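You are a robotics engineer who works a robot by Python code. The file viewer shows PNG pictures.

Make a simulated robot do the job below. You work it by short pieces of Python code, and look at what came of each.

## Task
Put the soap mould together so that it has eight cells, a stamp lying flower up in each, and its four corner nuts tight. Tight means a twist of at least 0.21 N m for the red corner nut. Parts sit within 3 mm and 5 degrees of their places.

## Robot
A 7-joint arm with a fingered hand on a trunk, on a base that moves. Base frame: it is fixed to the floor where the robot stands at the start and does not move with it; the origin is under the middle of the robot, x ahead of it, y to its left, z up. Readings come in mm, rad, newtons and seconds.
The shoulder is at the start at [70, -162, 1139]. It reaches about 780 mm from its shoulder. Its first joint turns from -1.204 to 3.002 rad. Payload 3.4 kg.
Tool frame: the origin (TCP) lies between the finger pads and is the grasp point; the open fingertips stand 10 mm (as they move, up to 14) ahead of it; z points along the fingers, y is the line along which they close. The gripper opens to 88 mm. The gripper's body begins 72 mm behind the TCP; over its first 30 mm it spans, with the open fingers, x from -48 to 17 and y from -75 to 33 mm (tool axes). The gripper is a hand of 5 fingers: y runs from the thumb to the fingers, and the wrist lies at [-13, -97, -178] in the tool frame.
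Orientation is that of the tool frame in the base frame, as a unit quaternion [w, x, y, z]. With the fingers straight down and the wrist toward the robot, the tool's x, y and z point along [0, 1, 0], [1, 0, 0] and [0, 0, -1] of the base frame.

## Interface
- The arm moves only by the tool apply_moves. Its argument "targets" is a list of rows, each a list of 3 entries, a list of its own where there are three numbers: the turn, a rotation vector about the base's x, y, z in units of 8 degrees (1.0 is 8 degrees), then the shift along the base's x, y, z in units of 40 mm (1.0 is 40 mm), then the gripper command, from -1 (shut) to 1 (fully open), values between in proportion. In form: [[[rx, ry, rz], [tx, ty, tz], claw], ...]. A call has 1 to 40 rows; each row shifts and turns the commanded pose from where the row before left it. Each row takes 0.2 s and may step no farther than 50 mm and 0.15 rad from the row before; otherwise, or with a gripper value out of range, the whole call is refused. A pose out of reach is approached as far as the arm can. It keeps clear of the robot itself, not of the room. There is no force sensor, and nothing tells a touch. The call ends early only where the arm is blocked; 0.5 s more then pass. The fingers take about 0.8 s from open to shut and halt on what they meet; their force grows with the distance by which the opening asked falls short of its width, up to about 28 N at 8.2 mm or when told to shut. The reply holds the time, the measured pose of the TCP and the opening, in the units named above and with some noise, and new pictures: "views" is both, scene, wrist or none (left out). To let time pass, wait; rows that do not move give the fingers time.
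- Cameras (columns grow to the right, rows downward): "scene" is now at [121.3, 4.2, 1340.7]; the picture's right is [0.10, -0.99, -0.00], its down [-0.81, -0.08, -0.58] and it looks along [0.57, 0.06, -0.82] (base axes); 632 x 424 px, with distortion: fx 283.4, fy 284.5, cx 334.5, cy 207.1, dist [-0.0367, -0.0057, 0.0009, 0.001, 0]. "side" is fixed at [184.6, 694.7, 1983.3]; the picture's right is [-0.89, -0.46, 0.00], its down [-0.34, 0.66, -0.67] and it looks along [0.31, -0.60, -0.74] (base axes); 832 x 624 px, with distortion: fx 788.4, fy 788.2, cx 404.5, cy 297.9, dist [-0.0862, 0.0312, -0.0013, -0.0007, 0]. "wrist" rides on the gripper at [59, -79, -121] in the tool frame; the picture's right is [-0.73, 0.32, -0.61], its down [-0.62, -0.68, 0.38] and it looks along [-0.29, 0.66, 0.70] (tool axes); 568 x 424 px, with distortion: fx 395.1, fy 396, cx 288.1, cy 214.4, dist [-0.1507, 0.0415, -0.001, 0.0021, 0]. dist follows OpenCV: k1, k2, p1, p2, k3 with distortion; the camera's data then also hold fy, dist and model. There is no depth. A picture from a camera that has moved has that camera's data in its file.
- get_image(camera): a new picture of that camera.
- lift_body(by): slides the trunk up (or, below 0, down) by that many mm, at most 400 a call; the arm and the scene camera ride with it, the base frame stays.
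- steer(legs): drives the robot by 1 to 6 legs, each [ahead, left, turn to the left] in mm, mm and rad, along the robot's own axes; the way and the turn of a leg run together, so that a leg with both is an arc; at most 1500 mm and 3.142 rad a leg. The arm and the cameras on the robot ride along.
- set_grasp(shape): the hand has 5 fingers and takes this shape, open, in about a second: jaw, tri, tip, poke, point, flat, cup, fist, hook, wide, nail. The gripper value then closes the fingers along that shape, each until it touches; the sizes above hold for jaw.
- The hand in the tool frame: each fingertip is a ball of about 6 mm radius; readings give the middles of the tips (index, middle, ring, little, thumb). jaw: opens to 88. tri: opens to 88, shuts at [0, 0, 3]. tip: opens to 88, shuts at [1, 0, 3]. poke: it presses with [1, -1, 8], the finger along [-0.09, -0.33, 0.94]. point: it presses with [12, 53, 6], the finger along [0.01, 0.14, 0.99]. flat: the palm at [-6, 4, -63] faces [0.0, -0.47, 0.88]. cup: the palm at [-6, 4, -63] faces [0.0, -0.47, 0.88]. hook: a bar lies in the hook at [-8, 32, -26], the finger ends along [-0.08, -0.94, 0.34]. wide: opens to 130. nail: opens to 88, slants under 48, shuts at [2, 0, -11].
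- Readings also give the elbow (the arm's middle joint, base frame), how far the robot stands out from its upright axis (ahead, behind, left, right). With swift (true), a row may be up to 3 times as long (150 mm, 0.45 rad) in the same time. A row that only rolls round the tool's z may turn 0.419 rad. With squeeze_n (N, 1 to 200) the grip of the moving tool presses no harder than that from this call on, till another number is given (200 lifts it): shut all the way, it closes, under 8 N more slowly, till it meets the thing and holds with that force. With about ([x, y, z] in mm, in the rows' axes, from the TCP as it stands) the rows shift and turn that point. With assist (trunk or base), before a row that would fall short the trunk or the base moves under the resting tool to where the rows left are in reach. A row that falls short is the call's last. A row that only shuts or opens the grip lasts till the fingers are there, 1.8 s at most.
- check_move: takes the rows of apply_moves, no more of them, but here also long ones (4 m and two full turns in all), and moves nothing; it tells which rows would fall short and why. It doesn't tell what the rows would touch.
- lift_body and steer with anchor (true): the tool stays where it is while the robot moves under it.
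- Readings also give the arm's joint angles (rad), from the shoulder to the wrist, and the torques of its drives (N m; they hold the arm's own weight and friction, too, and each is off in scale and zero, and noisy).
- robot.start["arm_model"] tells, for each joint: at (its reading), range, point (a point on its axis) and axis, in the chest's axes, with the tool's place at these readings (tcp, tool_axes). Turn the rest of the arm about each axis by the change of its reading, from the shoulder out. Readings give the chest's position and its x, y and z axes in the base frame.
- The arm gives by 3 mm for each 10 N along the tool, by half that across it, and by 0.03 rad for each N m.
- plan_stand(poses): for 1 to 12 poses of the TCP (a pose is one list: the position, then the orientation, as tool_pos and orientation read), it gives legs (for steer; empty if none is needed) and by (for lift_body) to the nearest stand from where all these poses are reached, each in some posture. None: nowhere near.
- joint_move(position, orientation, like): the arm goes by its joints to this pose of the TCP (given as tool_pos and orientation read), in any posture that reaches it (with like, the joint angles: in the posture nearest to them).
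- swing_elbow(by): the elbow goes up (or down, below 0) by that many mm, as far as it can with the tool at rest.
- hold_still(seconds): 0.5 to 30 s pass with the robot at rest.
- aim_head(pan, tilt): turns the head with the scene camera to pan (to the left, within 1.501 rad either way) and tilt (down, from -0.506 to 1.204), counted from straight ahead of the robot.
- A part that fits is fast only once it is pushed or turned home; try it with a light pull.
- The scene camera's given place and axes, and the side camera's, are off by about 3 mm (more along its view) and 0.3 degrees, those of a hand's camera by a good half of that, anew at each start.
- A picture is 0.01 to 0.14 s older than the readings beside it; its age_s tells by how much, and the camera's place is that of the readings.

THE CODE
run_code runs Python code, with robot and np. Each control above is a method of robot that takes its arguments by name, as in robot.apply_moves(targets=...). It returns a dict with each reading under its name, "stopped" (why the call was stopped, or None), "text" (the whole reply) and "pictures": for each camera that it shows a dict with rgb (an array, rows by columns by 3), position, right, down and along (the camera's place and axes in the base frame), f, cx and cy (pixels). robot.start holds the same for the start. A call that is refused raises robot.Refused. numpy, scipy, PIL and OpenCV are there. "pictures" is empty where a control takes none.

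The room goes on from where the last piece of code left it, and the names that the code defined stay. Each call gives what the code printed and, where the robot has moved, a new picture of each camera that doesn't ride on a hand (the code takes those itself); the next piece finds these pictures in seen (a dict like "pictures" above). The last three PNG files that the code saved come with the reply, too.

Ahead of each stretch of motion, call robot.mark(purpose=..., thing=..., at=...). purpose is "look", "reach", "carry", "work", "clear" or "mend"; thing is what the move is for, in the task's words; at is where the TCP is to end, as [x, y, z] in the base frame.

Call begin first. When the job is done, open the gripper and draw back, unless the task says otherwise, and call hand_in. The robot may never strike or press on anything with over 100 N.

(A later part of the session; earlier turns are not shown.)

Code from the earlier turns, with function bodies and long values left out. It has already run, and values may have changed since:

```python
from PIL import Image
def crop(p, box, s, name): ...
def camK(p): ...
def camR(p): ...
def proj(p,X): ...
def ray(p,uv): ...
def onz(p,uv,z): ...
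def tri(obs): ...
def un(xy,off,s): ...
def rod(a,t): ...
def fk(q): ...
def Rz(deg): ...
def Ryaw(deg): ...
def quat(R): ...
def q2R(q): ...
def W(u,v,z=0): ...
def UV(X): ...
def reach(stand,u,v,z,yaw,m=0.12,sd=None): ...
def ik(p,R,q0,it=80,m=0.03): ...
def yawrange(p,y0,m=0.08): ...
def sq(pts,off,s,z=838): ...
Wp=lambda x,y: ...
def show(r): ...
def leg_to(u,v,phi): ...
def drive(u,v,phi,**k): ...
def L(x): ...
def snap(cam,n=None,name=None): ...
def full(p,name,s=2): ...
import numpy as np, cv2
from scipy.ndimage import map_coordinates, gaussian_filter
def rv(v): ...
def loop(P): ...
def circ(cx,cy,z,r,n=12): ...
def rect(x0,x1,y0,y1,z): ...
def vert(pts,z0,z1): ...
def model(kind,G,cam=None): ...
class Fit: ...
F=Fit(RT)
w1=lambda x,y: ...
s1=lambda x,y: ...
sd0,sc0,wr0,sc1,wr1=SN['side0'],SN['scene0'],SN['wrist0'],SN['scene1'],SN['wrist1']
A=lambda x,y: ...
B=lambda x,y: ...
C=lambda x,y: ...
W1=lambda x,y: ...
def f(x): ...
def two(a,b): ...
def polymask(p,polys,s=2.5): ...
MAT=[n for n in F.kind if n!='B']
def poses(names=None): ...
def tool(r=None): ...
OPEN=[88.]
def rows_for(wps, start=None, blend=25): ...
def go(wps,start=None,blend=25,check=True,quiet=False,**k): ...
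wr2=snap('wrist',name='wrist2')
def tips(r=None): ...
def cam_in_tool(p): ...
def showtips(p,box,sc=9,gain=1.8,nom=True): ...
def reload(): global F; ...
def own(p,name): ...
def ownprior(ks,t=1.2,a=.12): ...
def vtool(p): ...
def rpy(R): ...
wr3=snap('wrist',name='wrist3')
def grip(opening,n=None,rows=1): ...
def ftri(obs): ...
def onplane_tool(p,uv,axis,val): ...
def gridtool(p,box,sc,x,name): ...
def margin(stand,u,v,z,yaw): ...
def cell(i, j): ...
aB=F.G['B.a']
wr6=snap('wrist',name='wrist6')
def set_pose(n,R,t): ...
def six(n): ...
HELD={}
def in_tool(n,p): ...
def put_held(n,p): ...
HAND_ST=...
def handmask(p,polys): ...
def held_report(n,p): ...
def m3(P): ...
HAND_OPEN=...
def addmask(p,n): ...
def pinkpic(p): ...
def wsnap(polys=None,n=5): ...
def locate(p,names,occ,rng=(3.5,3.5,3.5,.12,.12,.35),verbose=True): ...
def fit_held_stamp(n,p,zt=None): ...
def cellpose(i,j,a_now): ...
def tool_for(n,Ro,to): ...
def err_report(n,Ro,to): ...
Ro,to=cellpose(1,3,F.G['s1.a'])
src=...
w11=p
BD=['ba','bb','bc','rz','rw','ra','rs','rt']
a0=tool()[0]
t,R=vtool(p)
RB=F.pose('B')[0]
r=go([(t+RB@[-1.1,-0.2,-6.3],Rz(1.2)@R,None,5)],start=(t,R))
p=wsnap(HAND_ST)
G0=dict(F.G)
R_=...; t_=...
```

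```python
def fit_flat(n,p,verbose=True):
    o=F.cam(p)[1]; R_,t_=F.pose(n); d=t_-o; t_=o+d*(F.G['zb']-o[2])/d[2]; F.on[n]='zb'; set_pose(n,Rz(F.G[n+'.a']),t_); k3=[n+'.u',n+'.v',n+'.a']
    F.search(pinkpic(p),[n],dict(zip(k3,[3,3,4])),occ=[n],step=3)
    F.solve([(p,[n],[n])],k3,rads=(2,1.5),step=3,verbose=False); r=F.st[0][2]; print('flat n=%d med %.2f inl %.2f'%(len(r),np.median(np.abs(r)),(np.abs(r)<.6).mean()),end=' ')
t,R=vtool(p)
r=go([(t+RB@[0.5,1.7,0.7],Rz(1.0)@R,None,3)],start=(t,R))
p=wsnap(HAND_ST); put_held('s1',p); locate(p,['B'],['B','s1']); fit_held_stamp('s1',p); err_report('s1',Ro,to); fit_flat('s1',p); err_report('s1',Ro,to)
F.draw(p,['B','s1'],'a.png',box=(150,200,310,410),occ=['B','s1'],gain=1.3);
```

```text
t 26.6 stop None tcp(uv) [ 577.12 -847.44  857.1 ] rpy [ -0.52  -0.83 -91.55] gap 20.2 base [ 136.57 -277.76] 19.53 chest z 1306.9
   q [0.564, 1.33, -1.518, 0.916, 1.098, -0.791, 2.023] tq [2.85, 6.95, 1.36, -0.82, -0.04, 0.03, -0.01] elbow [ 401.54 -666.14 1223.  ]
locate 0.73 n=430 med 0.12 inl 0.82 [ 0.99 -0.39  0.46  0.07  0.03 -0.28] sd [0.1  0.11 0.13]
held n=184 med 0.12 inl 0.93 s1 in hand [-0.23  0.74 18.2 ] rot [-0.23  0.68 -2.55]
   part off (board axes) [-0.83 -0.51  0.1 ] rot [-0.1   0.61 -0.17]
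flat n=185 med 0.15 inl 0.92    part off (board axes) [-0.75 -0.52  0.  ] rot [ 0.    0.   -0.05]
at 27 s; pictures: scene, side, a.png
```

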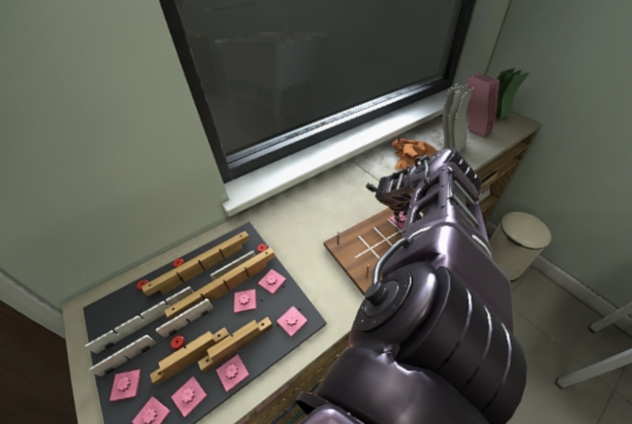

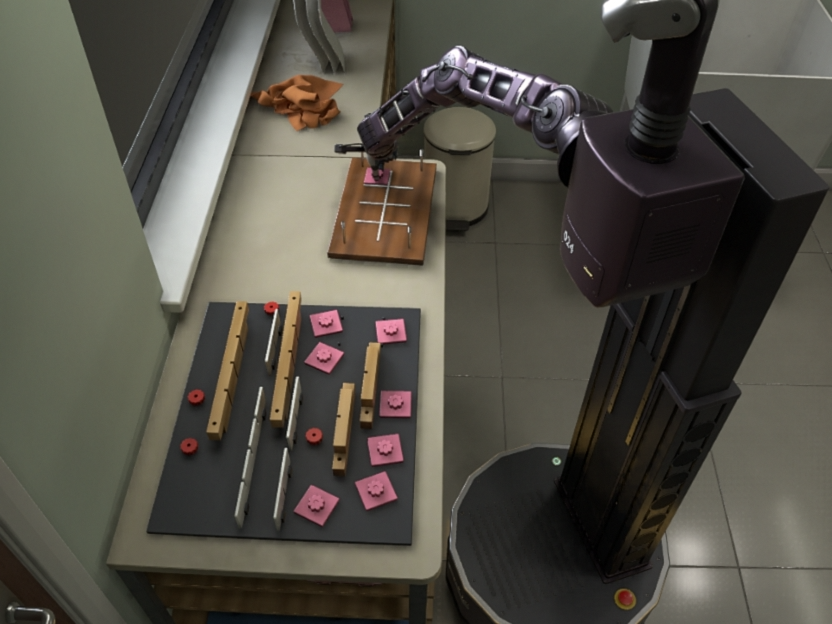

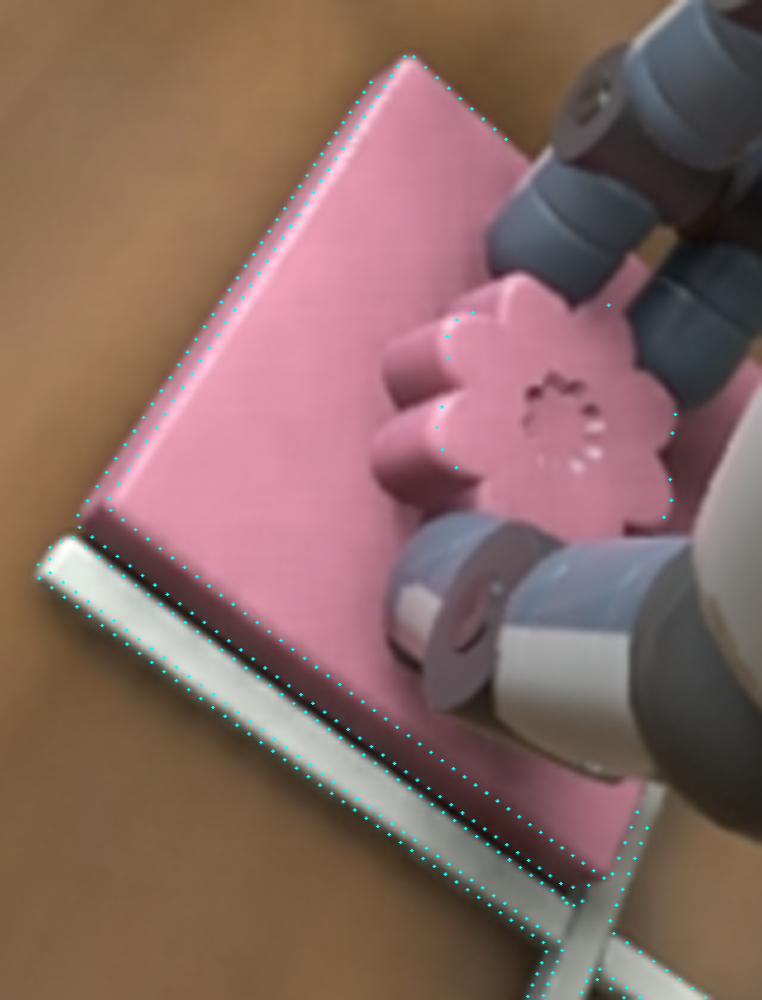

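```python
w14=p
robot.mark(purpose='clear',thing='stamp',at=L(W(*(tool()[0]+[0,0,80]))))
r=grip(36)
t,R=tool()
r=go([(t+[0,0,80],aB-90,38,26)])
p=wsnap(HAND_OPEN); w15=p; locate(p,['B'],['B','s1']); fit_flat('s1',p); err_report('s1',Ro,to)
F.draw(p,['B','s1'],'a.png',box=(0,150,400,424),occ=['B','s1']);
```

```text
t 28.0 stop None tcp(uv) [ 576.98 -847.26  856.6 ] rpy [ -0.77  -0.89 -91.55] gap 40.5 base [ 136.57 -277.76] 19.53 chest z 1306.9
   q [0.562, 1.33, -1.52, 0.916, 1.096, -0.792, 2.025] tq [3.85, 6.59, 1.53, -1.46, -0.1, -0.03, 0.05] elbow [ 402.06 -665.28 1222.5 ]
   tips [[7.4, 25.1, 2.9], [-6.7, 23.4, 2.5]] [-1.1, -29.0, 3.4]
t 29.4 stop None tcp(uv) [ 577.53 -846.08  935.2 ] rpy [ -0.11   0.02 -93.9 ] gap 37.0 base [ 136.57 -277.76] 19.53 chest z 1306.3
   q [0.646, 1.559, -1.436, 1.204, 1.086, -0.967, 2.019] tq [3.46, 8.04, 2.81, -2.02, -0.38, -0.1, 0.01] elbow [ 377.77 -689.79 1283.7 ]
locate 0.75 n=391 med 0.12 inl 0.98 [-0.57  0.97  0.22 -0.02 -0.09 -0.04] sd [0.23 0.31 0.23]
flat n=184 med 0.25 inl 0.79    part off (board axes) [0.66 0.51 0.  ] rot [0.   0.   1.25]
at 29 s; pictures: scene, side, a.png
```

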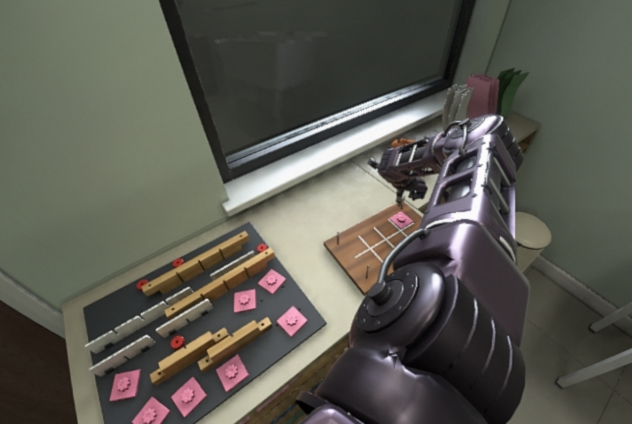

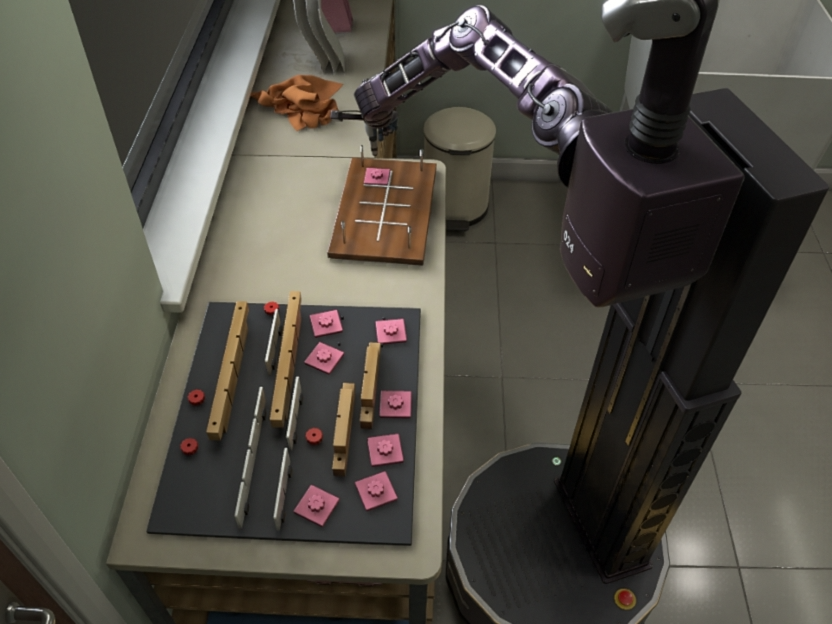

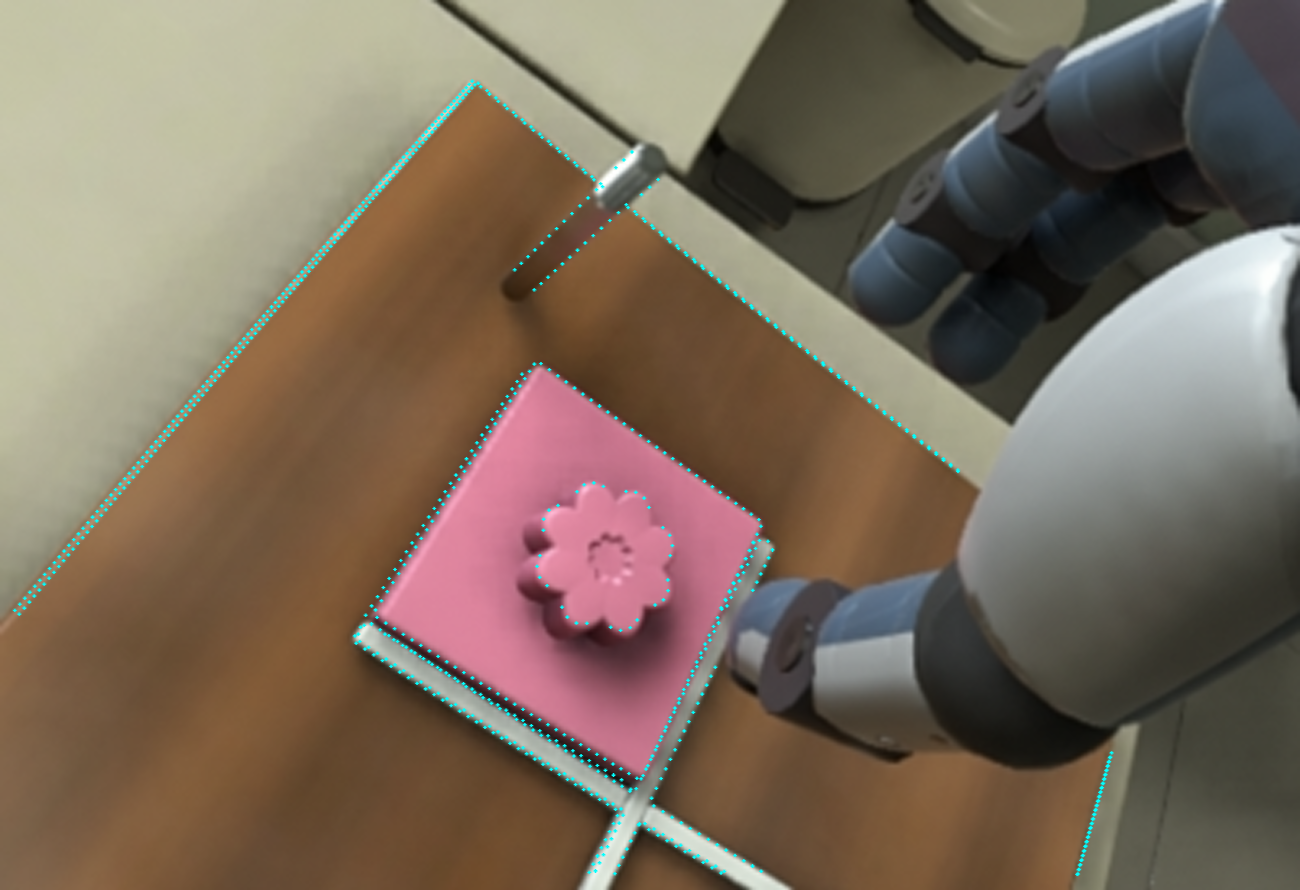

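```python
Image.fromarray(F.draw(w15,[],None,box=(90,240,250,400),sc=7,gain=1.2,occ=[])).save('a.png')
def profile(p,X0,X1,rad=7):
    a,b=F.proj(p,np.array([X0,X1])); tg=(b-a)/np.linalg.norm(b-a); n=np.array([-tg[1],tg[0]])
    pts=F.proj(p,np.linspace(X0,X1,30)); ds=np.arange(-rad,rad+.1,.5); Q=pts[:,None]+n*ds[None,:,None]
    return ds,np.stack([map_coordinates(p['img'][...,c],[Q[...,1],Q[...,0]],order=3).mean(0) for c in range(3)],-1)
import matplotlib; matplotlib.use('Agg'); import matplotlib.pyplot as plt
R_,t_=F.pose('s1'); w=F.G['wp']/2; RB,tB=F.pose('B')
fig,ax=plt.subplots(2,3,figsize=(15,9)); ax=ax.ravel()
segs=[(t_+R_@[w,-20,6.2],t_+R_@[w,20,6.2]),(t_+R_@[-20,w,6.2],t_+R_@[20,w,6.2]),(t_+R_@[-w,20,6.2],t_+R_@[-w,-20,6.2]),(t_+R_@[20,-w,6.2],t_+R_@[-20,-w,6.2]),(tB+RB@[-8,-60,2.3],tB+RB@[-30,-60,2.3]),(tB+RB@[0,-55,2.3],tB+RB@[0,-42,2.3])]
for a_,sg in zip(ax,segs):
    ds,pr=profile(w15,*sg)
    for c,col in enumerate('rgb'): a_.plot(ds,pr[:,c],col)
    a_.grid(); a_.set_title(str(((sg[0]+sg[1])/2-tB)@RB))
plt.tight_layout(); plt.savefig('b.png',dpi=80); plt.close()
```

```text
Traceback (most recent call last):
  File "code35", line 7, in <module>
    import matplotlib; matplotlib.use('Agg'); import matplotlib.pyplot as plt
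    ^^^^^^^^^^^^^^^^^
ModuleNotFoundError: No module named 'matplotlib'
at 29 s; pictures: a.png
```

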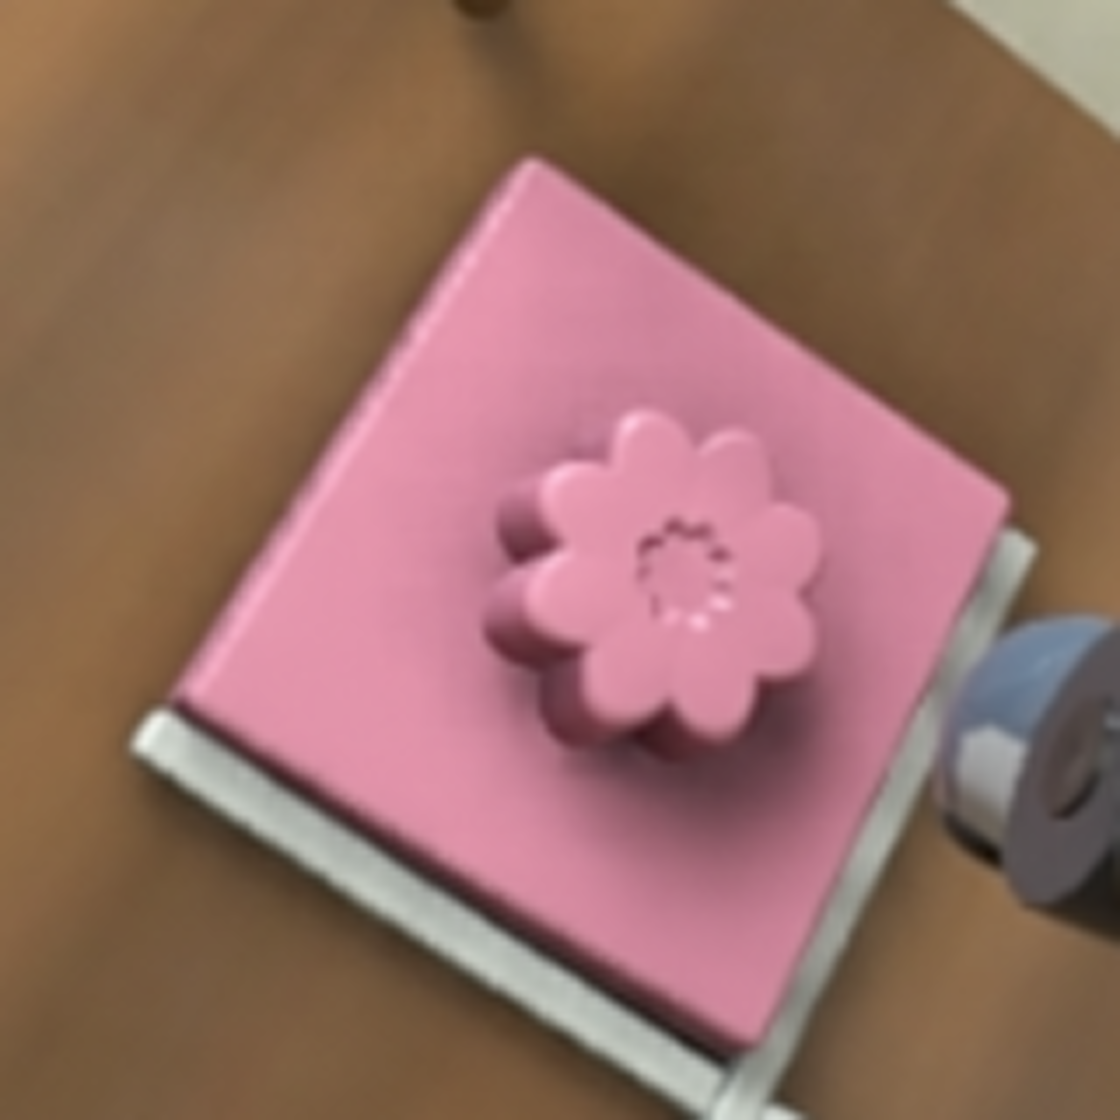

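```python
RB,tB=F.pose('B')
set_pose('s1',Ro,to+RB@[-0.7,-0.5,0])
print(F.search(w15,['s1'],{'s1.u':2,'s1.v':2,'s1.a':2},occ=['s1','B'],step=3)); err_report('s1',Ro,to)
F.add('o1','P',808.7,-65.97,24.82)
for nm,pp in(('h11',w11),('h14',w14)):
    F.add(nm,'P',0,0,0,on='zb'); HELD[nm]=HELD['s1']; put_held(nm,pp)
F.G.update({'h14.z':0,'h14.rx':0,'h14.ry':0})
SD=['wp','hp','hk','dp','rp']; BD=['ba','bb','bc','rz','rw','ra','rb','rs','rt']
kk=w11['ks']+w14['ks']+w15['ks']+wr6['ks']+own(wr2,'w2')+own(wr3,'w3')
F.add('h6','P',0,0,0); HELD['h6']=(Ryaw(0).T@np.eye(3),np.array([-0.3,0,17.6])); put_held('h6',wr6)
vw=[(w15,['B','s1'],['B','s1']),(w14,['B','h14'],['B','h14']),(w11,['B','h11'],['B','h11']),(wr6,['B'],['B','h6']),(wr2,['o1','mat','D'],['o1','D']),(wr3,['o1','D'],['o1','D'])]
put_held('h11',w11); HELD['h11']=(HELD['s1'][0]@Rz(1.9),np.array([-0.4,0,17.6])); put_held('h11',w11)
F.solve(vw,kk+SD+BD+['s1.u','s1.v','s1.a','o1.u','o1.v','o1.a','h14.u','h14.v','h14.a']+six('h11'),rads=(1.8,1.2,1.2),prior={**ownprior(kk,1.5,.06),**{k:(F.G[k],.7) for k in BD+SD}},step=3)
print({k:round(F.G[k],2) for k in SD+BD}); print(np.array([F.G[k] for k in kk]).reshape(-1,6))
for n in('s1','h14','h11'): err_report(n,Ro,to)
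F.draw(w15,['B','s1'],'a.png',box=(90,240,250,400),sc=7,gain=1.2,occ=['B','s1']);F.draw(w14,['B','h14'],'b.png',box=(150,280,310,424),sc=7,gain=1.2,occ=['B','h14']);
```

```text
0.6960760312491033
   part off (board axes) [0.28 0.67 0.  ] rot [0.   0.   0.17]
   wrist 697 med|r| 0.13 inl 0.96
   wrist 734 med|r| 0.14 inl 0.83
   wrist 750 med|r| 0.12 inl 0.89
   wrist 477 med|r| 0.10 inl 0.99
   wrist 490 med|r| 0.06 inl 0.90
   wrist 439 med|r| 0.10 inl 0.94
{'wp': 53.26, 'hp': 5.89, 'hk': 14.81, 'dp': 9.86, 'rp': 3.39, 'ba': 99.77, 'bb': 159.59, 'bc': 0.92, 'rz': 2.1, 'rw': 3.41, 'ra': 56.17, 'rb': 115.95, 'rs': 2.59, 'rt': 2.98}
[[ 1.48  1.04  0.25  0.    0.01 -0.01]
 [ 0.89 -0.25  0.36  0.04  0.01 -0.24]
 [-0.38  0.89  0.03 -0.   -0.03 -0.02]
 [ 0.24  0.4   0.37  0.02 -0.03 -0.  ]
 [ 1.69  0.05 -1.13 -0.01  0.02 -0.03]
 [-0.8   0.18  0.41 -0.01  0.    0.02]]
   part off (board axes) [0.44 0.43 0.  ] rot [0.   0.   1.56]
   part off (board axes) [-0.63 -0.38  0.  ] rot [ 0.    0.   -0.11]
   part off (board axes) [2.3  1.37 8.44] rot [ 0.46  0.15 -0.6 ]
at 29 s; pictures: a.png, b.png
```

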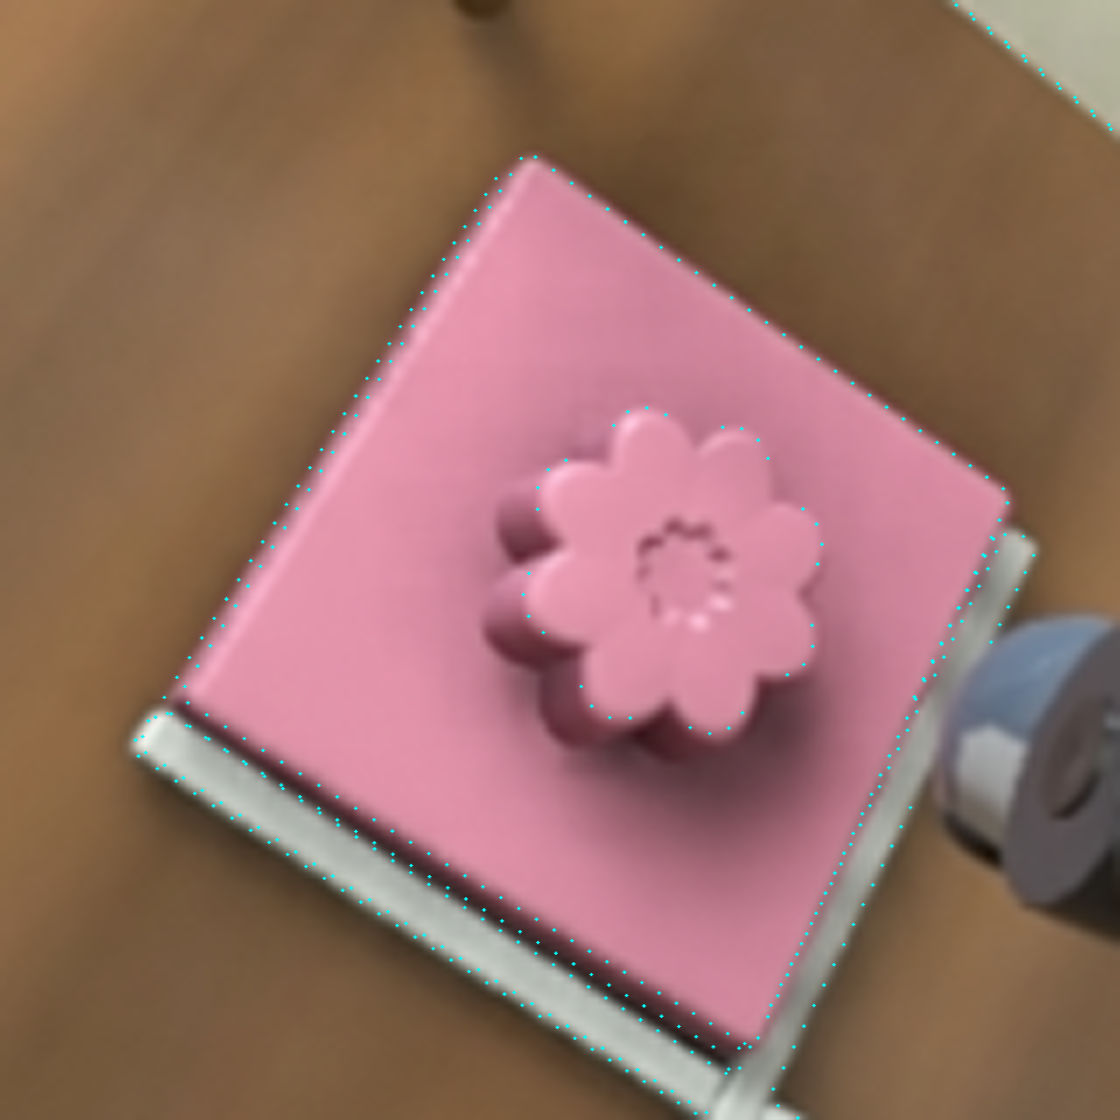

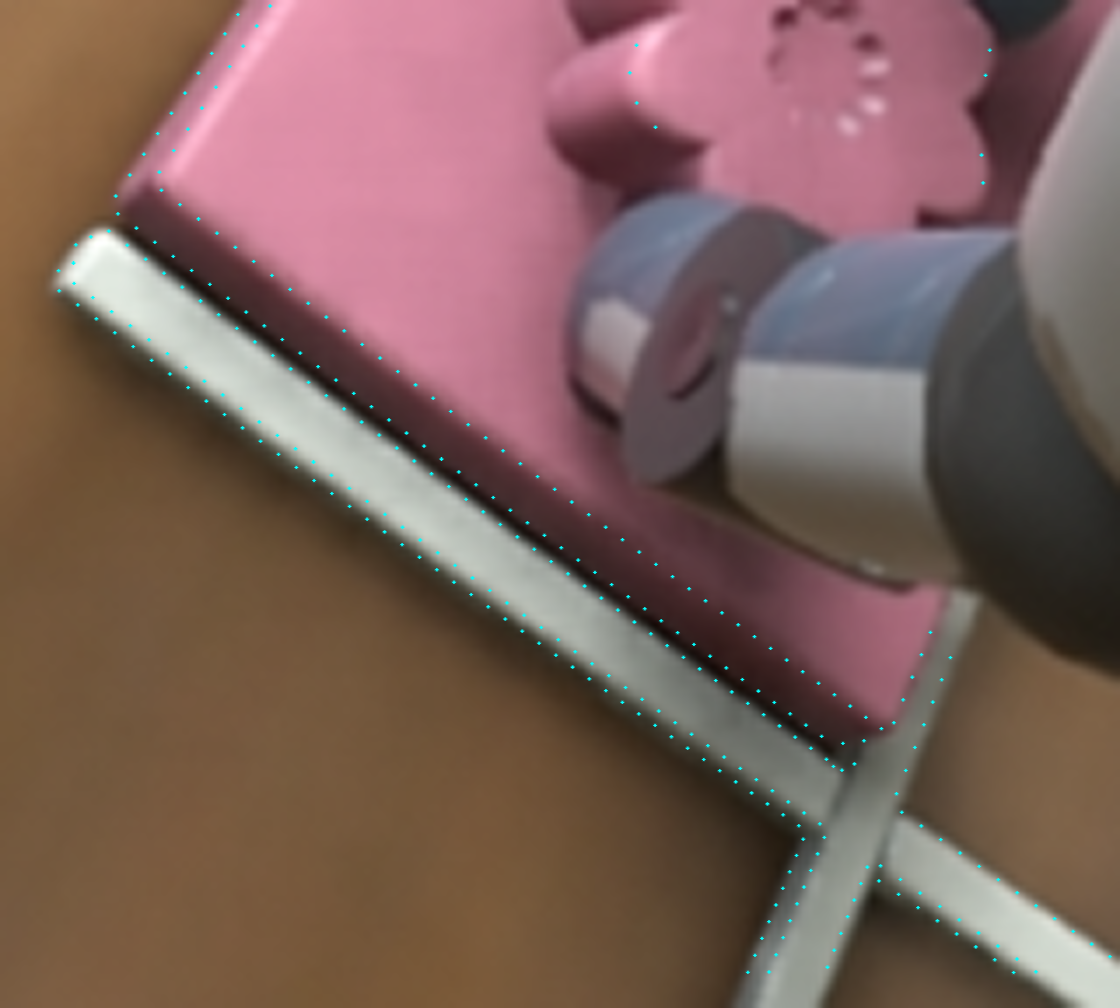

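```python
src=src.replace("k1,k2,p1,p2,k3=p['dist'];r2=np.minimum(x*x+y*y,2.5);d=1+k1*r2+k2*r2*r2","k1,k2,p1,p2,k3=p['dist'];r2=np.minimum(x*x+y*y,2.5);c=p['cam'];d=(1+(k1+s.G.get(c+'.k',0)*.01)*r2+k2*r2*r2)*(1+s.G.get(c+'.f',0)*.01)")
reload(); F.G.update({'wrist.f':0.,'wrist.k':0.})
def resid_by_edge(p,n,occ,rad=2.5):
    m=F.match(p,[n],rad,occ,step=3)[n]; r=F.res1(p,n,m,F.G,F.cam(p)); R,t=F.pose(n); E=(F.edges(n,F.cam(p)[1])[0]-t)@R
    for i in np.unique(m['idx']):
        k=m['idx']==i
        if k.sum()>=5: print('   ',E[i,0].round(1),E[i,1].round(1),k.sum(),'r %.2f sd %.2f'%(np.median(r[k]),r[k].std()),'n',m['n'][k].mean(0),'w %.2f'%m['w'][k].mean())
for pp,o in((w14,'h14'),(w11,'h11'),(w15,'s1')):
    print(pp['own']); resid_by_edge(pp,'B',['B',o])
```

```text
w14
    [ -98.8 -158.7    0. ] [  98.8 -158.7    0. ] 31 r 0.06 sd 0.08 n [ 0.69 -0.72] w 0.98
    [  98.8 -158.7    0. ] [ 98.8 158.7   0. ] 120 r -0.14 sd 0.14 n [-0.7  -0.71] w 0.55
    [-98.8 158.7   0. ] [ -98.8 -158.7    0. ] 7 r 0.23 sd 0.07 n [0.99 0.14] w 1.00
    [ -99.8 -159.6   -0.9] [  99.8 -159.6   -0.9] 31 r -0.05 sd 0.09 n [ 0.69 -0.72] w 1.00
    [  99.8 -159.6   -0.9] [ 99.8 159.6  -0.9] 117 r -0.33 sd 0.31 n [-0.7  -0.72] w 0.55
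    [-99.8 159.6  -0.9] [ -99.8 -159.6   -0.9] 29 r 0.04 sd 0.09 n [0.99 0.14] w 0.46
    [  -1.7 -115.9    2.1] [ -1.7 -61.7   2.1] 7 r 0.82 sd 0.08 n [-0.93 -0.37] w 1.00
    [ -1.7 -58.2   2.1] [-1.7 -1.7  2.1] 7 r 0.93 sd 0.10 n [-0.93 -0.37] w 1.00
    [ -1.7 -61.7   2.1] [-56.2 -61.7   2.1] 13 r -0.01 sd 0.10 n [-0.57  0.82] w 1.00
    [ -1.7 -58.2   2.1] [-56.2 -58.2   2.1] 9 r -0.79 sd 0.29 n [-0.56  0.83] w 0.33
    [  1.7 -58.2   2.1] [ 1.7 -1.7  2.1] 9 r 0.07 sd 0.16 n [-0.92 -0.38] w 1.00
    [  1.7 -61.7   2.1] [ 56.2 -61.7   2.1] 44 r -0.01 sd 0.07 n [ 0.59 -0.81] w 1.00
    [  1.7 -58.2   2.1] [ 56.2 -58.2   2.1] 41 r 0.88 sd 0.16 n [ 0.59 -0.81] w 0.27
    [  1.7 -58.2   0. ] [ 1.7 -1.7  0. ] 9 r -0.08 sd 0.08 n [-0.92 -0.38] w 1.00
    [  1.7 -58.2   0. ] [ 56.2 -58.2   0. ] 13 r -1.02 sd 0.03 n [ 0.6 -0.8] w 0.25
    [  70.7 -128.3    3. ] [  70.7 -128.3   44. ] 23 r -0.02 sd 0.39 n [0.68 0.74] w 0.92
    [  65.5 -127.6    3. ] [  65.5 -127.6   44. ] 23 r 0.00 sd 0.17 n [0.65 0.76] w 0.98
    [  71.1 -128.3   49. ] [  71.1 -128.3   58. ] 6 r 0.59 sd 0.10 n [0.67 0.74] w 1.00
    [  65.2 -127.6   49. ] [  65.2 -127.6   58. ] 6 r 0.99 sd 0.21 n [0.65 0.76] w 1.00
w11
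    [ -98.8 -158.7    0. ] [  98.8 -158.7    0. ] 29 r 0.03 sd 0.07 n [ 0.66 -0.75] w 1.00
    [  98.8 -158.7    0. ] [ 98.8 158.7   0. ] 123 r 0.01 sd 0.10 n [-0.75 -0.66] w 0.60
    [-98.8 158.7   0. ] [ -98.8 -158.7    0. ] 36 r 0.13 sd 0.29 n [0.99 0.13] w 1.00
    [ -99.8 -159.6   -0.9] [  99.8 -159.6   -0.9] 30 r -0.02 sd 0.09 n [ 0.66 -0.75] w 1.00
    [  99.8 -159.6   -0.9] [ 99.8 159.6  -0.9] 122 r -0.14 sd 0.17 n [-0.74 -0.67] w 0.59
    [-99.8 159.6  -0.9] [ -99.8 -159.6   -0.9] 36 r -0.15 sd 0.29 n [0.99 0.13] w 1.00
    [ -1.7 -58.2   2.1] [-1.7 -1.7  2.1] 6 r 0.80 sd 0.09 n [-0.94 -0.34] w 1.00
    [ -1.7 -61.7   2.1] [-56.2 -61.7   2.1] 13 r -0.10 sd 0.07 n [-0.53  0.85] w 1.00
    [  1.7 -58.2   2.1] [ 1.7 -1.7  2.1] 8 r -0.08 sd 0.15 n [-0.94 -0.35] w 1.00
    [  1.7 -61.7   2.1] [ 56.2 -61.7   2.1] 42 r -0.05 sd 0.09 n [ 0.55 -0.83] w 1.00
    [  1.7 -58.2   2.1] [ 56.2 -58.2   2.1] 27 r 0.83 sd 0.15 n [ 0.55 -0.84] w 0.28
    [ -1.7 -58.2   0. ] [-56.2 -58.2   0. ] 6 r 0.74 sd 0.03 n [-0.52  0.85] w 0.25
    [  1.7 -58.2   0. ] [ 1.7 -1.7  0. ] 8 r -0.07 sd 0.10 n [-0.94 -0.35] w 0.99
    [  1.7 -58.2   0. ] [ 56.2 -58.2   0. ] 25 r -0.82 sd 0.09 n [ 0.55 -0.84] w 0.25
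    [  70.7 -128.4    3. ] [  70.7 -128.4   44. ] 22 r -0.18 sd 0.48 n [0.67 0.74] w 0.93
    [  65.6 -127.5    3. ] [  65.6 -127.5   44. ] 22 r -0.23 sd 0.21 n [0.65 0.76] w 0.95
    [  71.  -128.5   49. ] [  71.  -128.5   58. ] 6 r 0.11 sd 0.11 n [0.67 0.75] w 1.00
    [  65.2 -127.4   49. ] [  65.2 -127.4   58. ] 6 r 0.29 sd 0.10 n [0.64 0.77] w 1.00
w15
    [ -98.8 -158.7    0. ] [  98.8 -158.7    0. ] 57 r 0.08 sd 0.08 n [ 0.63 -0.78] w 0.25
    [  98.8 -158.7    0. ] [ 98.8 158.7   0. ] 118 r 0.12 sd 0.09 n [-0.76 -0.65] w 0.25
    [-98.8 158.7   0. ] [ -98.8 -158.7    0. ] 27 r -0.12 sd 0.07 n [0.96 0.27] w 1.00
    [  99.8 -159.6   -0.9] [ 99.8 159.6  -0.9] 112 r -0.12 sd 0.15 n [-0.76 -0.66] w 0.24
    [-99.8 159.6  -0.9] [ -99.8 -159.6   -0.9] 28 r 0.04 sd 0.07 n [0.96 0.27] w 1.00
    [  -1.7 -115.9    2.1] [ -1.7 -61.7   2.1] 21 r -0.01 sd 0.08 n [-0.9  -0.44] w 1.00
    [ -1.7 -58.2   2.1] [-1.7 -1.7  2.1] 7 r 0.07 sd 0.10 n [-0.9  -0.44] w 1.00
    [ -1.7 -61.7   2.1] [-56.2 -61.7   2.1] 13 r 0.03 sd 0.08 n [-0.52  0.85] w 1.00
    [   1.7 -115.9    2.1] [  1.7 -61.7   2.1] 23 r 0.31 sd 0.44 n [-0.9  -0.45] w 0.74
    [  1.7 -61.7   2.1] [ 56.2 -61.7   2.1] 32 r 0.06 sd 0.06 n [ 0.54 -0.84] w 1.00
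    [ -1.7 -58.2   0. ] [-56.2 -58.2   0. ] 10 r 0.19 sd 0.07 n [-0.52  0.86] w 0.25
    [   1.7 -115.9    0. ] [  1.7 -61.7   0. ] 10 r -0.13 sd 0.27 n [-0.89 -0.45] w 0.25
    [  1.7 -58.2   0. ] [ 1.7 -1.7  0. ] 8 r -0.20 sd 0.11 n [-0.9  -0.45] w 0.25
    [  1.7 -58.2   0. ] [ 56.2 -58.2   0. ] 32 r -0.25 sd 0.07 n [ 0.54 -0.84] w 0.25
    [  70.7 -128.3    3. ] [  70.7 -128.3   44. ] 12 r -0.14 sd 0.29 n [0.7  0.72] w 0.92
    [  65.5 -127.6    3. ] [  65.5 -127.6   44. ] 12 r 0.04 sd 0.04 n [0.67 0.74] w 0.95
at 29 s; pictures: none, as the robot has not moved
```

```python
for n in('o1','h11','h14','h6'): F.kind.pop(n,None)
F.G.update(rw=3.3,wp=53.45,hp=6.0,hk=15.1)
ONMAT=[n for n in MAT if n!='s1']; ONB=['B','s1']
def near(p,names,d=260):
    t=vtool(p)[0]; return [n for n in names if n in('mat','B') or np.linalg.norm(F.pose(n)[1][:2]-t[:2])<d]
def stamp_grasp_pose(n,yaw,h=18.3):
    a=F.G[n+'.a']; yaw=a+45*np.round((yaw-a)/45); R=Ryaw(yaw); return F.pose(n)[1]-R@np.array([0,-1.3,0])+[0,0,h],R
def hover_stamp(n,yaw,via=()):
    t,R=stamp_grasp_pose(n,yaw); robot.mark(purpose='reach',thing='stamp',at=L(W(*t)))
    c=robot.check_move(targets=rows_for(list(via)+[(t+[0,0,95],R,38),(t,R,38)])[0][:40]); print(c['text'][:200].split('\n')[0])
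    go(list(via)+[(t+[0,0,95],R,38),(t+[0,0,55],R,38,30)],blend=40)
    p=wsnap(HAND_OPEN); nm=near(p,ONMAT); locate(p,nm,nm); a0=F.pose(n)[1]
    F.solve([(p,[n],nm)],[n+'.u',n+'.v',n+'.a'],rads=(2,1.5),verbose=False); print(n,'refit',F.pose(n)[1]-a0,F.G[n+'.a'])
    F.draw(p,nm,'a.png',occ=nm,gain=1.4,sc=1.8); return p
p=hover_stamp('s8',-72.6)
```

```text
every row is in reach
t 33.7 stop None tcp(uv) [ 650.29 -423.66  902.3 ] rpy [  0.17  -0.19 -72.75] gap 37.1 base [ 136.57 -277.76] 19.53 chest z 1307.6
   q [1.508, 0.712, -2.347, 1.663, 1.107, -1.363, 2.803] tq [10.72, 0.32, 2.68, -0.08, -0.21, -0.27, 0.01] elbow [ 547.03 -501.95 1270.9 ]
locate 0.67 n=799 med 0.32 inl 0.81 [ 1.39 -1.53 -1.18  0.27  0.1   0.05] sd [0.09 0.18 0.09]
s8 refit [0.05 0.22 0.  ] 17.099836701283117
at 34 s; pictures: scene, side, a.png
```

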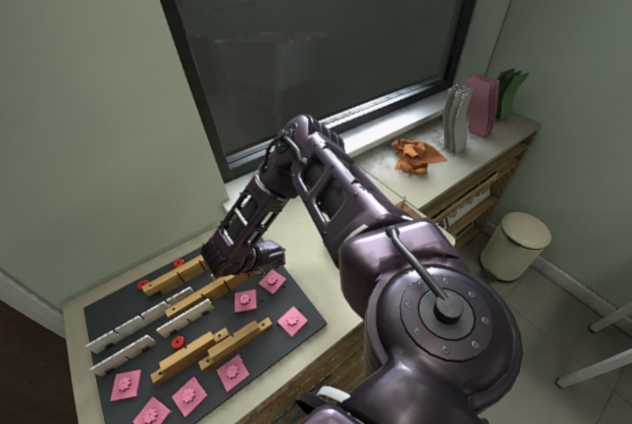

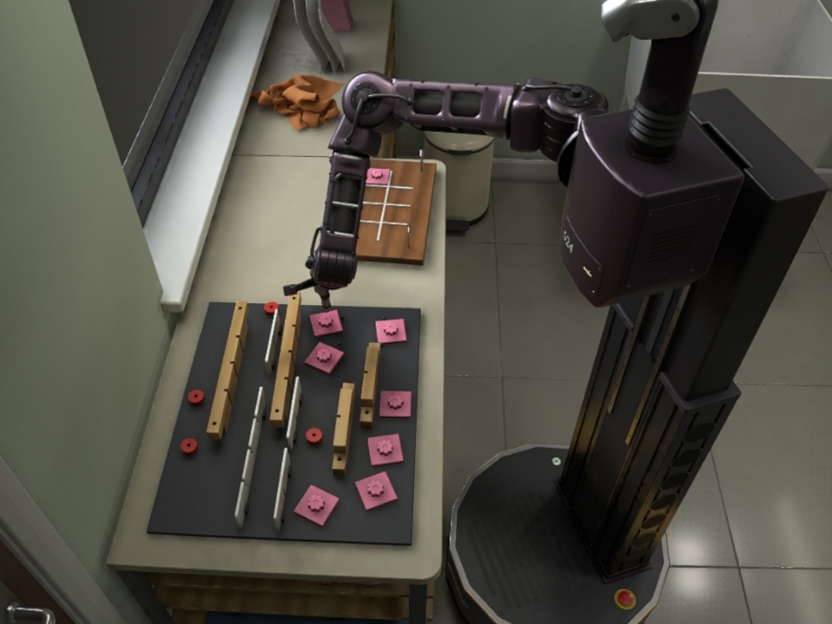

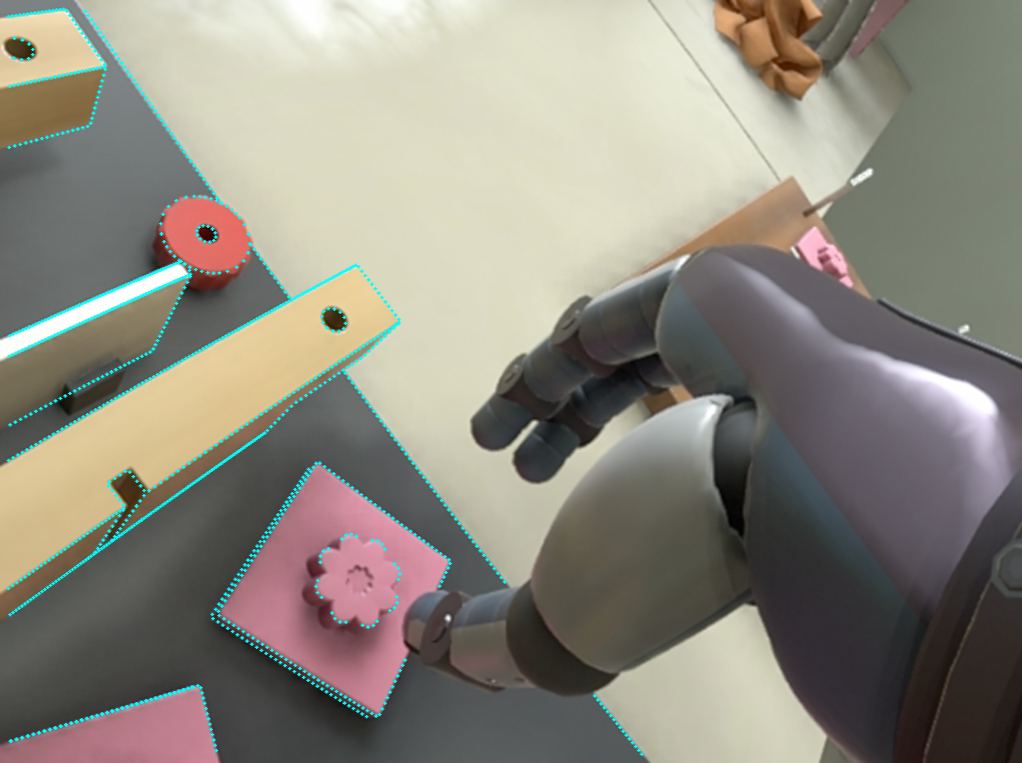

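```python
def take_stamp(n,p,yaw):
    t,R=stamp_grasp_pose(n,yaw)
    go([(t+[0,0,18],R,38,25),(t,R,38,12)],start=vtool(p),quiet=True)
    r=grip(0,6)
    if not 15<r['finger_gap']<28: raise RuntimeError('odd gap')
    HELD[n]=(R.T@F.pose(n)[0],np.array([-0.3,-0.6,17.7])); ONMAT.remove(n)
def carry_stamp(n,i,j,yaw,via=()):
    Rh=HELD[n][0]; a=np.degrees(np.arctan2(*(Ryaw(yaw)@Rh)[[1,0],0])); Ro,to=cellpose(i,j,a); TG[n]=(Ro,to)
    t,R=tool_for(n,Ro,to); R=Ryaw(rpy(R)[2]); robot.mark(purpose='carry',thing='stamp',at=L(W(*t)))
    t0,R0=tool(); F.on[n]='zb'
    go([(t0+[0,0,45],R0,None,25),(t0+[0,0,100],R0,None)]+list(via)+[(t+[0,0,95],R,None),(t+[0,0,45],R,None,32),(t+[0,0,11],R,None,18)],blend=30)
    return measure_stamp(n)
def measure_stamp(n,flat=False):
    p=wsnap(HAND_ST); put_held(n,p); occ=ONB+[n]; locate(p,ONB,occ); fit_held_stamp(n,p); err_report(n,*TG[n])
    if flat: fit_flat(n,p); err_report(n,*TG[n])
    F.draw(p,occ,'a.png',box=(0,120,400,424),occ=occ,gain=1.2,sc=2.8); return p
TG={'s1':(Ro,to)}
take_stamp('s8',p,-72.6)
p=carry_stamp('s8',1,2,-94.3)
```

```text
t 36.7 stop None tcp(uv) [ 651.03 -421.14  845.3 ] rpy [ -0.08  -0.21 -72.75] gap 20.7 base [ 136.57 -277.76] 19.53 chest z 1305.0
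   q [1.367, 0.623, -2.356, 1.482, 1.091, -1.262, 2.81] tq [10.98, 0.2, 2.28, -0.32, -0.24, -0.28, 0.05] elbow [ 543.58 -477.25 1229.6 ]
   tips [[8.0, 16.3, 2.8], [-6.9, 16.4, 2.8]] [0.5, -18.3, 1.4]
t 40.5 stop None tcp(uv) [ 580.86 -791.11  866.8 ] rpy [ -0.11   0.02 -94.48] gap 20.8 base [ 136.57 -277.76] 19.53 chest z 1305.4
   q [1.077, 1.374, -2.086, 1.208, 1.07, -0.899, 2.318] tq [5.01, 4.71, 1.83, -1.64, -0.54, -0.18, 0.05] elbow [ 415.01 -664.5  1251.4 ]
locate 0.71 n=562 med 0.20 inl 0.88 [ 1.66  1.2   1.15  0.04  0.01 -0.04] sd [0.13 0.1  0.17]
held n=178 med 0.14 inl 0.85 s8 in hand [-0.9   0.21 18.18] rot [-0.85  2.58 89.77]
   part off (board axes) [-0.79 -2.03 11.16] rot [ 1.15  2.16 -0.47]
at 41 s; pictures: scene, side, a.png
```

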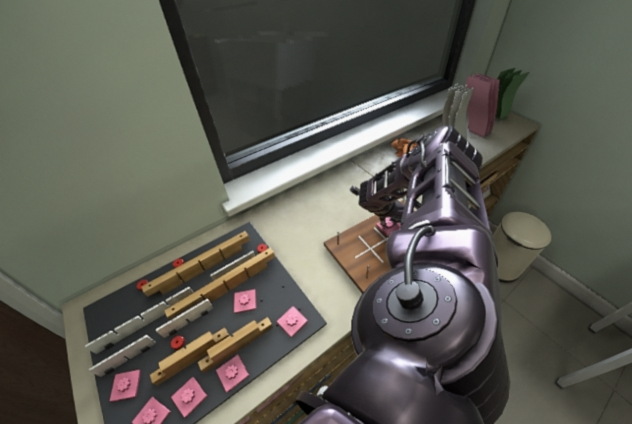

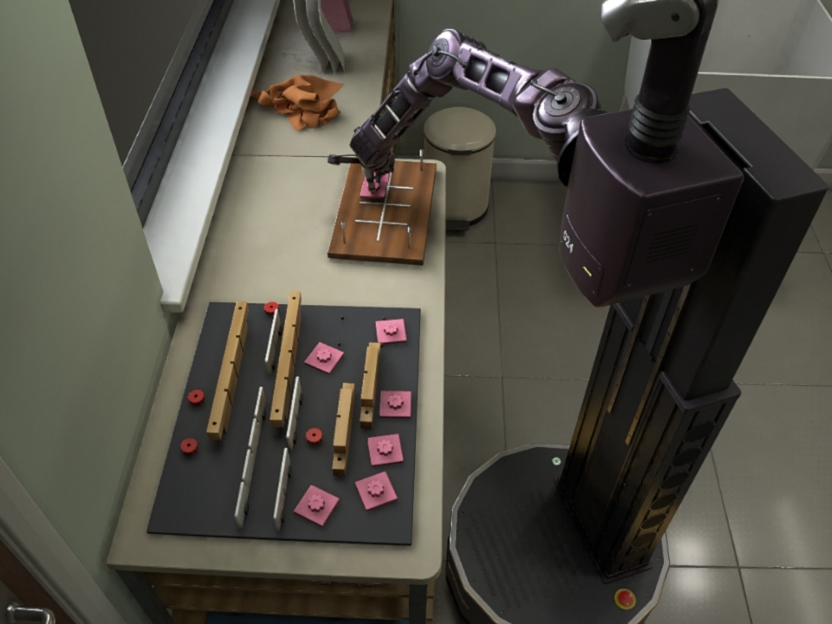

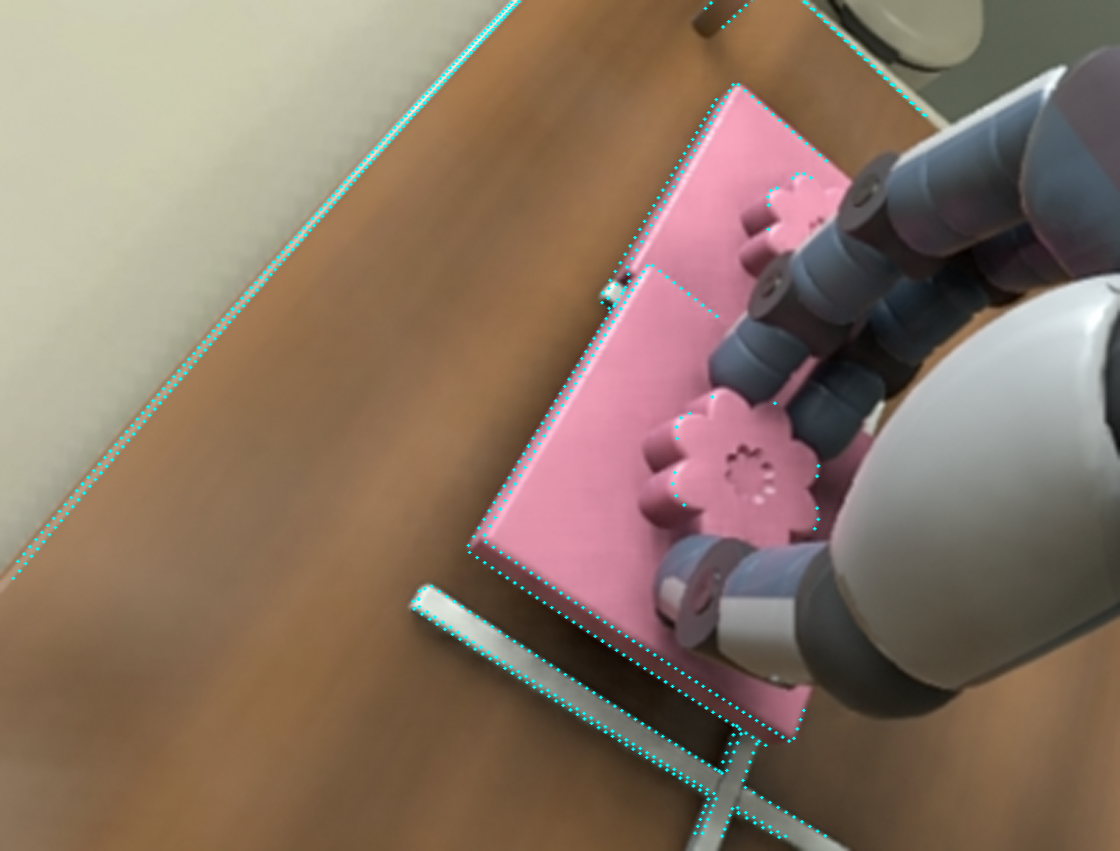

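```python
def lower_stamp(n,p,zend=0.3):
    Ro,to=TG[n]; Rn,tn=F.pose(n); t,R=vtool(p); da=(F.G[n+'.a']-np.degrees(np.arctan2(Ro[1,0],Ro[0,0]))+180)%360-180
    # where the knob hangs decides where the plate comes to lie
    kn=tn+Rn@[0,0,8]; d=to-kn; d[2]=0; dz=tn[2]-to[2]-zend; R1=Rz(-da)@R
    go([(t+d-[0,0,dz*.45],R1,None,4),(t+d-[0,0,dz],R1,None,4)],start=(t,R),blend=2)
    return measure_stamp(n,flat=True)
def release_stamp(n,up=80,look=True):
    t,R=tool(); robot.mark(purpose='clear',thing='stamp',at=L(W(*(t+[0,0,up]))))
    robot.apply_moves(targets=[[[0,0,0],[0,0,0],35/44-1]],views='none'); OPEN[0]=35
    go([(t+[0,0,25],R,36,20),(t+[0,0,up],R,38,35)],quiet=True)
    p=wsnap(HAND_OPEN); occ=ONB+[n]; locate(p,ONB,occ); k3=[n+'.u',n+'.v',n+'.a']
    F.search(p,[n],dict(zip(k3,[2.5,2.5,3])),occ=occ,step=3); F.solve([(p,[n],occ)],k3,rads=(1.5,1.2),step=3,verbose=False); err_report(n,*TG[n]); ONB.append(n)
    F.draw(p,occ,'b.png',box=(0,120,400,424),occ=occ,gain=1.2,sc=2.8); return p
p=lower_stamp('s8',p)
```

```text
t 41.7 stop None tcp(uv) [ 581.99 -789.65  858.2 ] rpy [  0.02   0.11 -94.01] gap 20.8 base [ 136.57 -277.76] 19.53 chest z 1305.9
   q [1.049, 1.344, -2.091, 1.176, 1.077, -0.873, 2.328] tq [3.75, 3.81, 1.4, -1.77, -0.05, -0.04, 0.06] elbow [ 421.17 -662.19 1249.  ]
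locate 0.71 n=544 med 0.23 inl 0.83 [ 1.99  0.3  -0.44 -0.02  0.12 -0.06] sd [0.13 0.1  0.17]
held n=180 med 0.13 inl 0.86 s8 in hand [-1.12  0.3  17.89] rot [-1.99  2.59 89.61]
   part off (board axes) [-0.88  0.02  1.48] rot [ 0.37  2.95 -0.17]
flat n=172 med 0.24 inl 0.70    part off (board axes) [-0.63 -0.6   0.  ] rot [0.   0.   0.76]
at 42 s; pictures: scene, side, a.png
```

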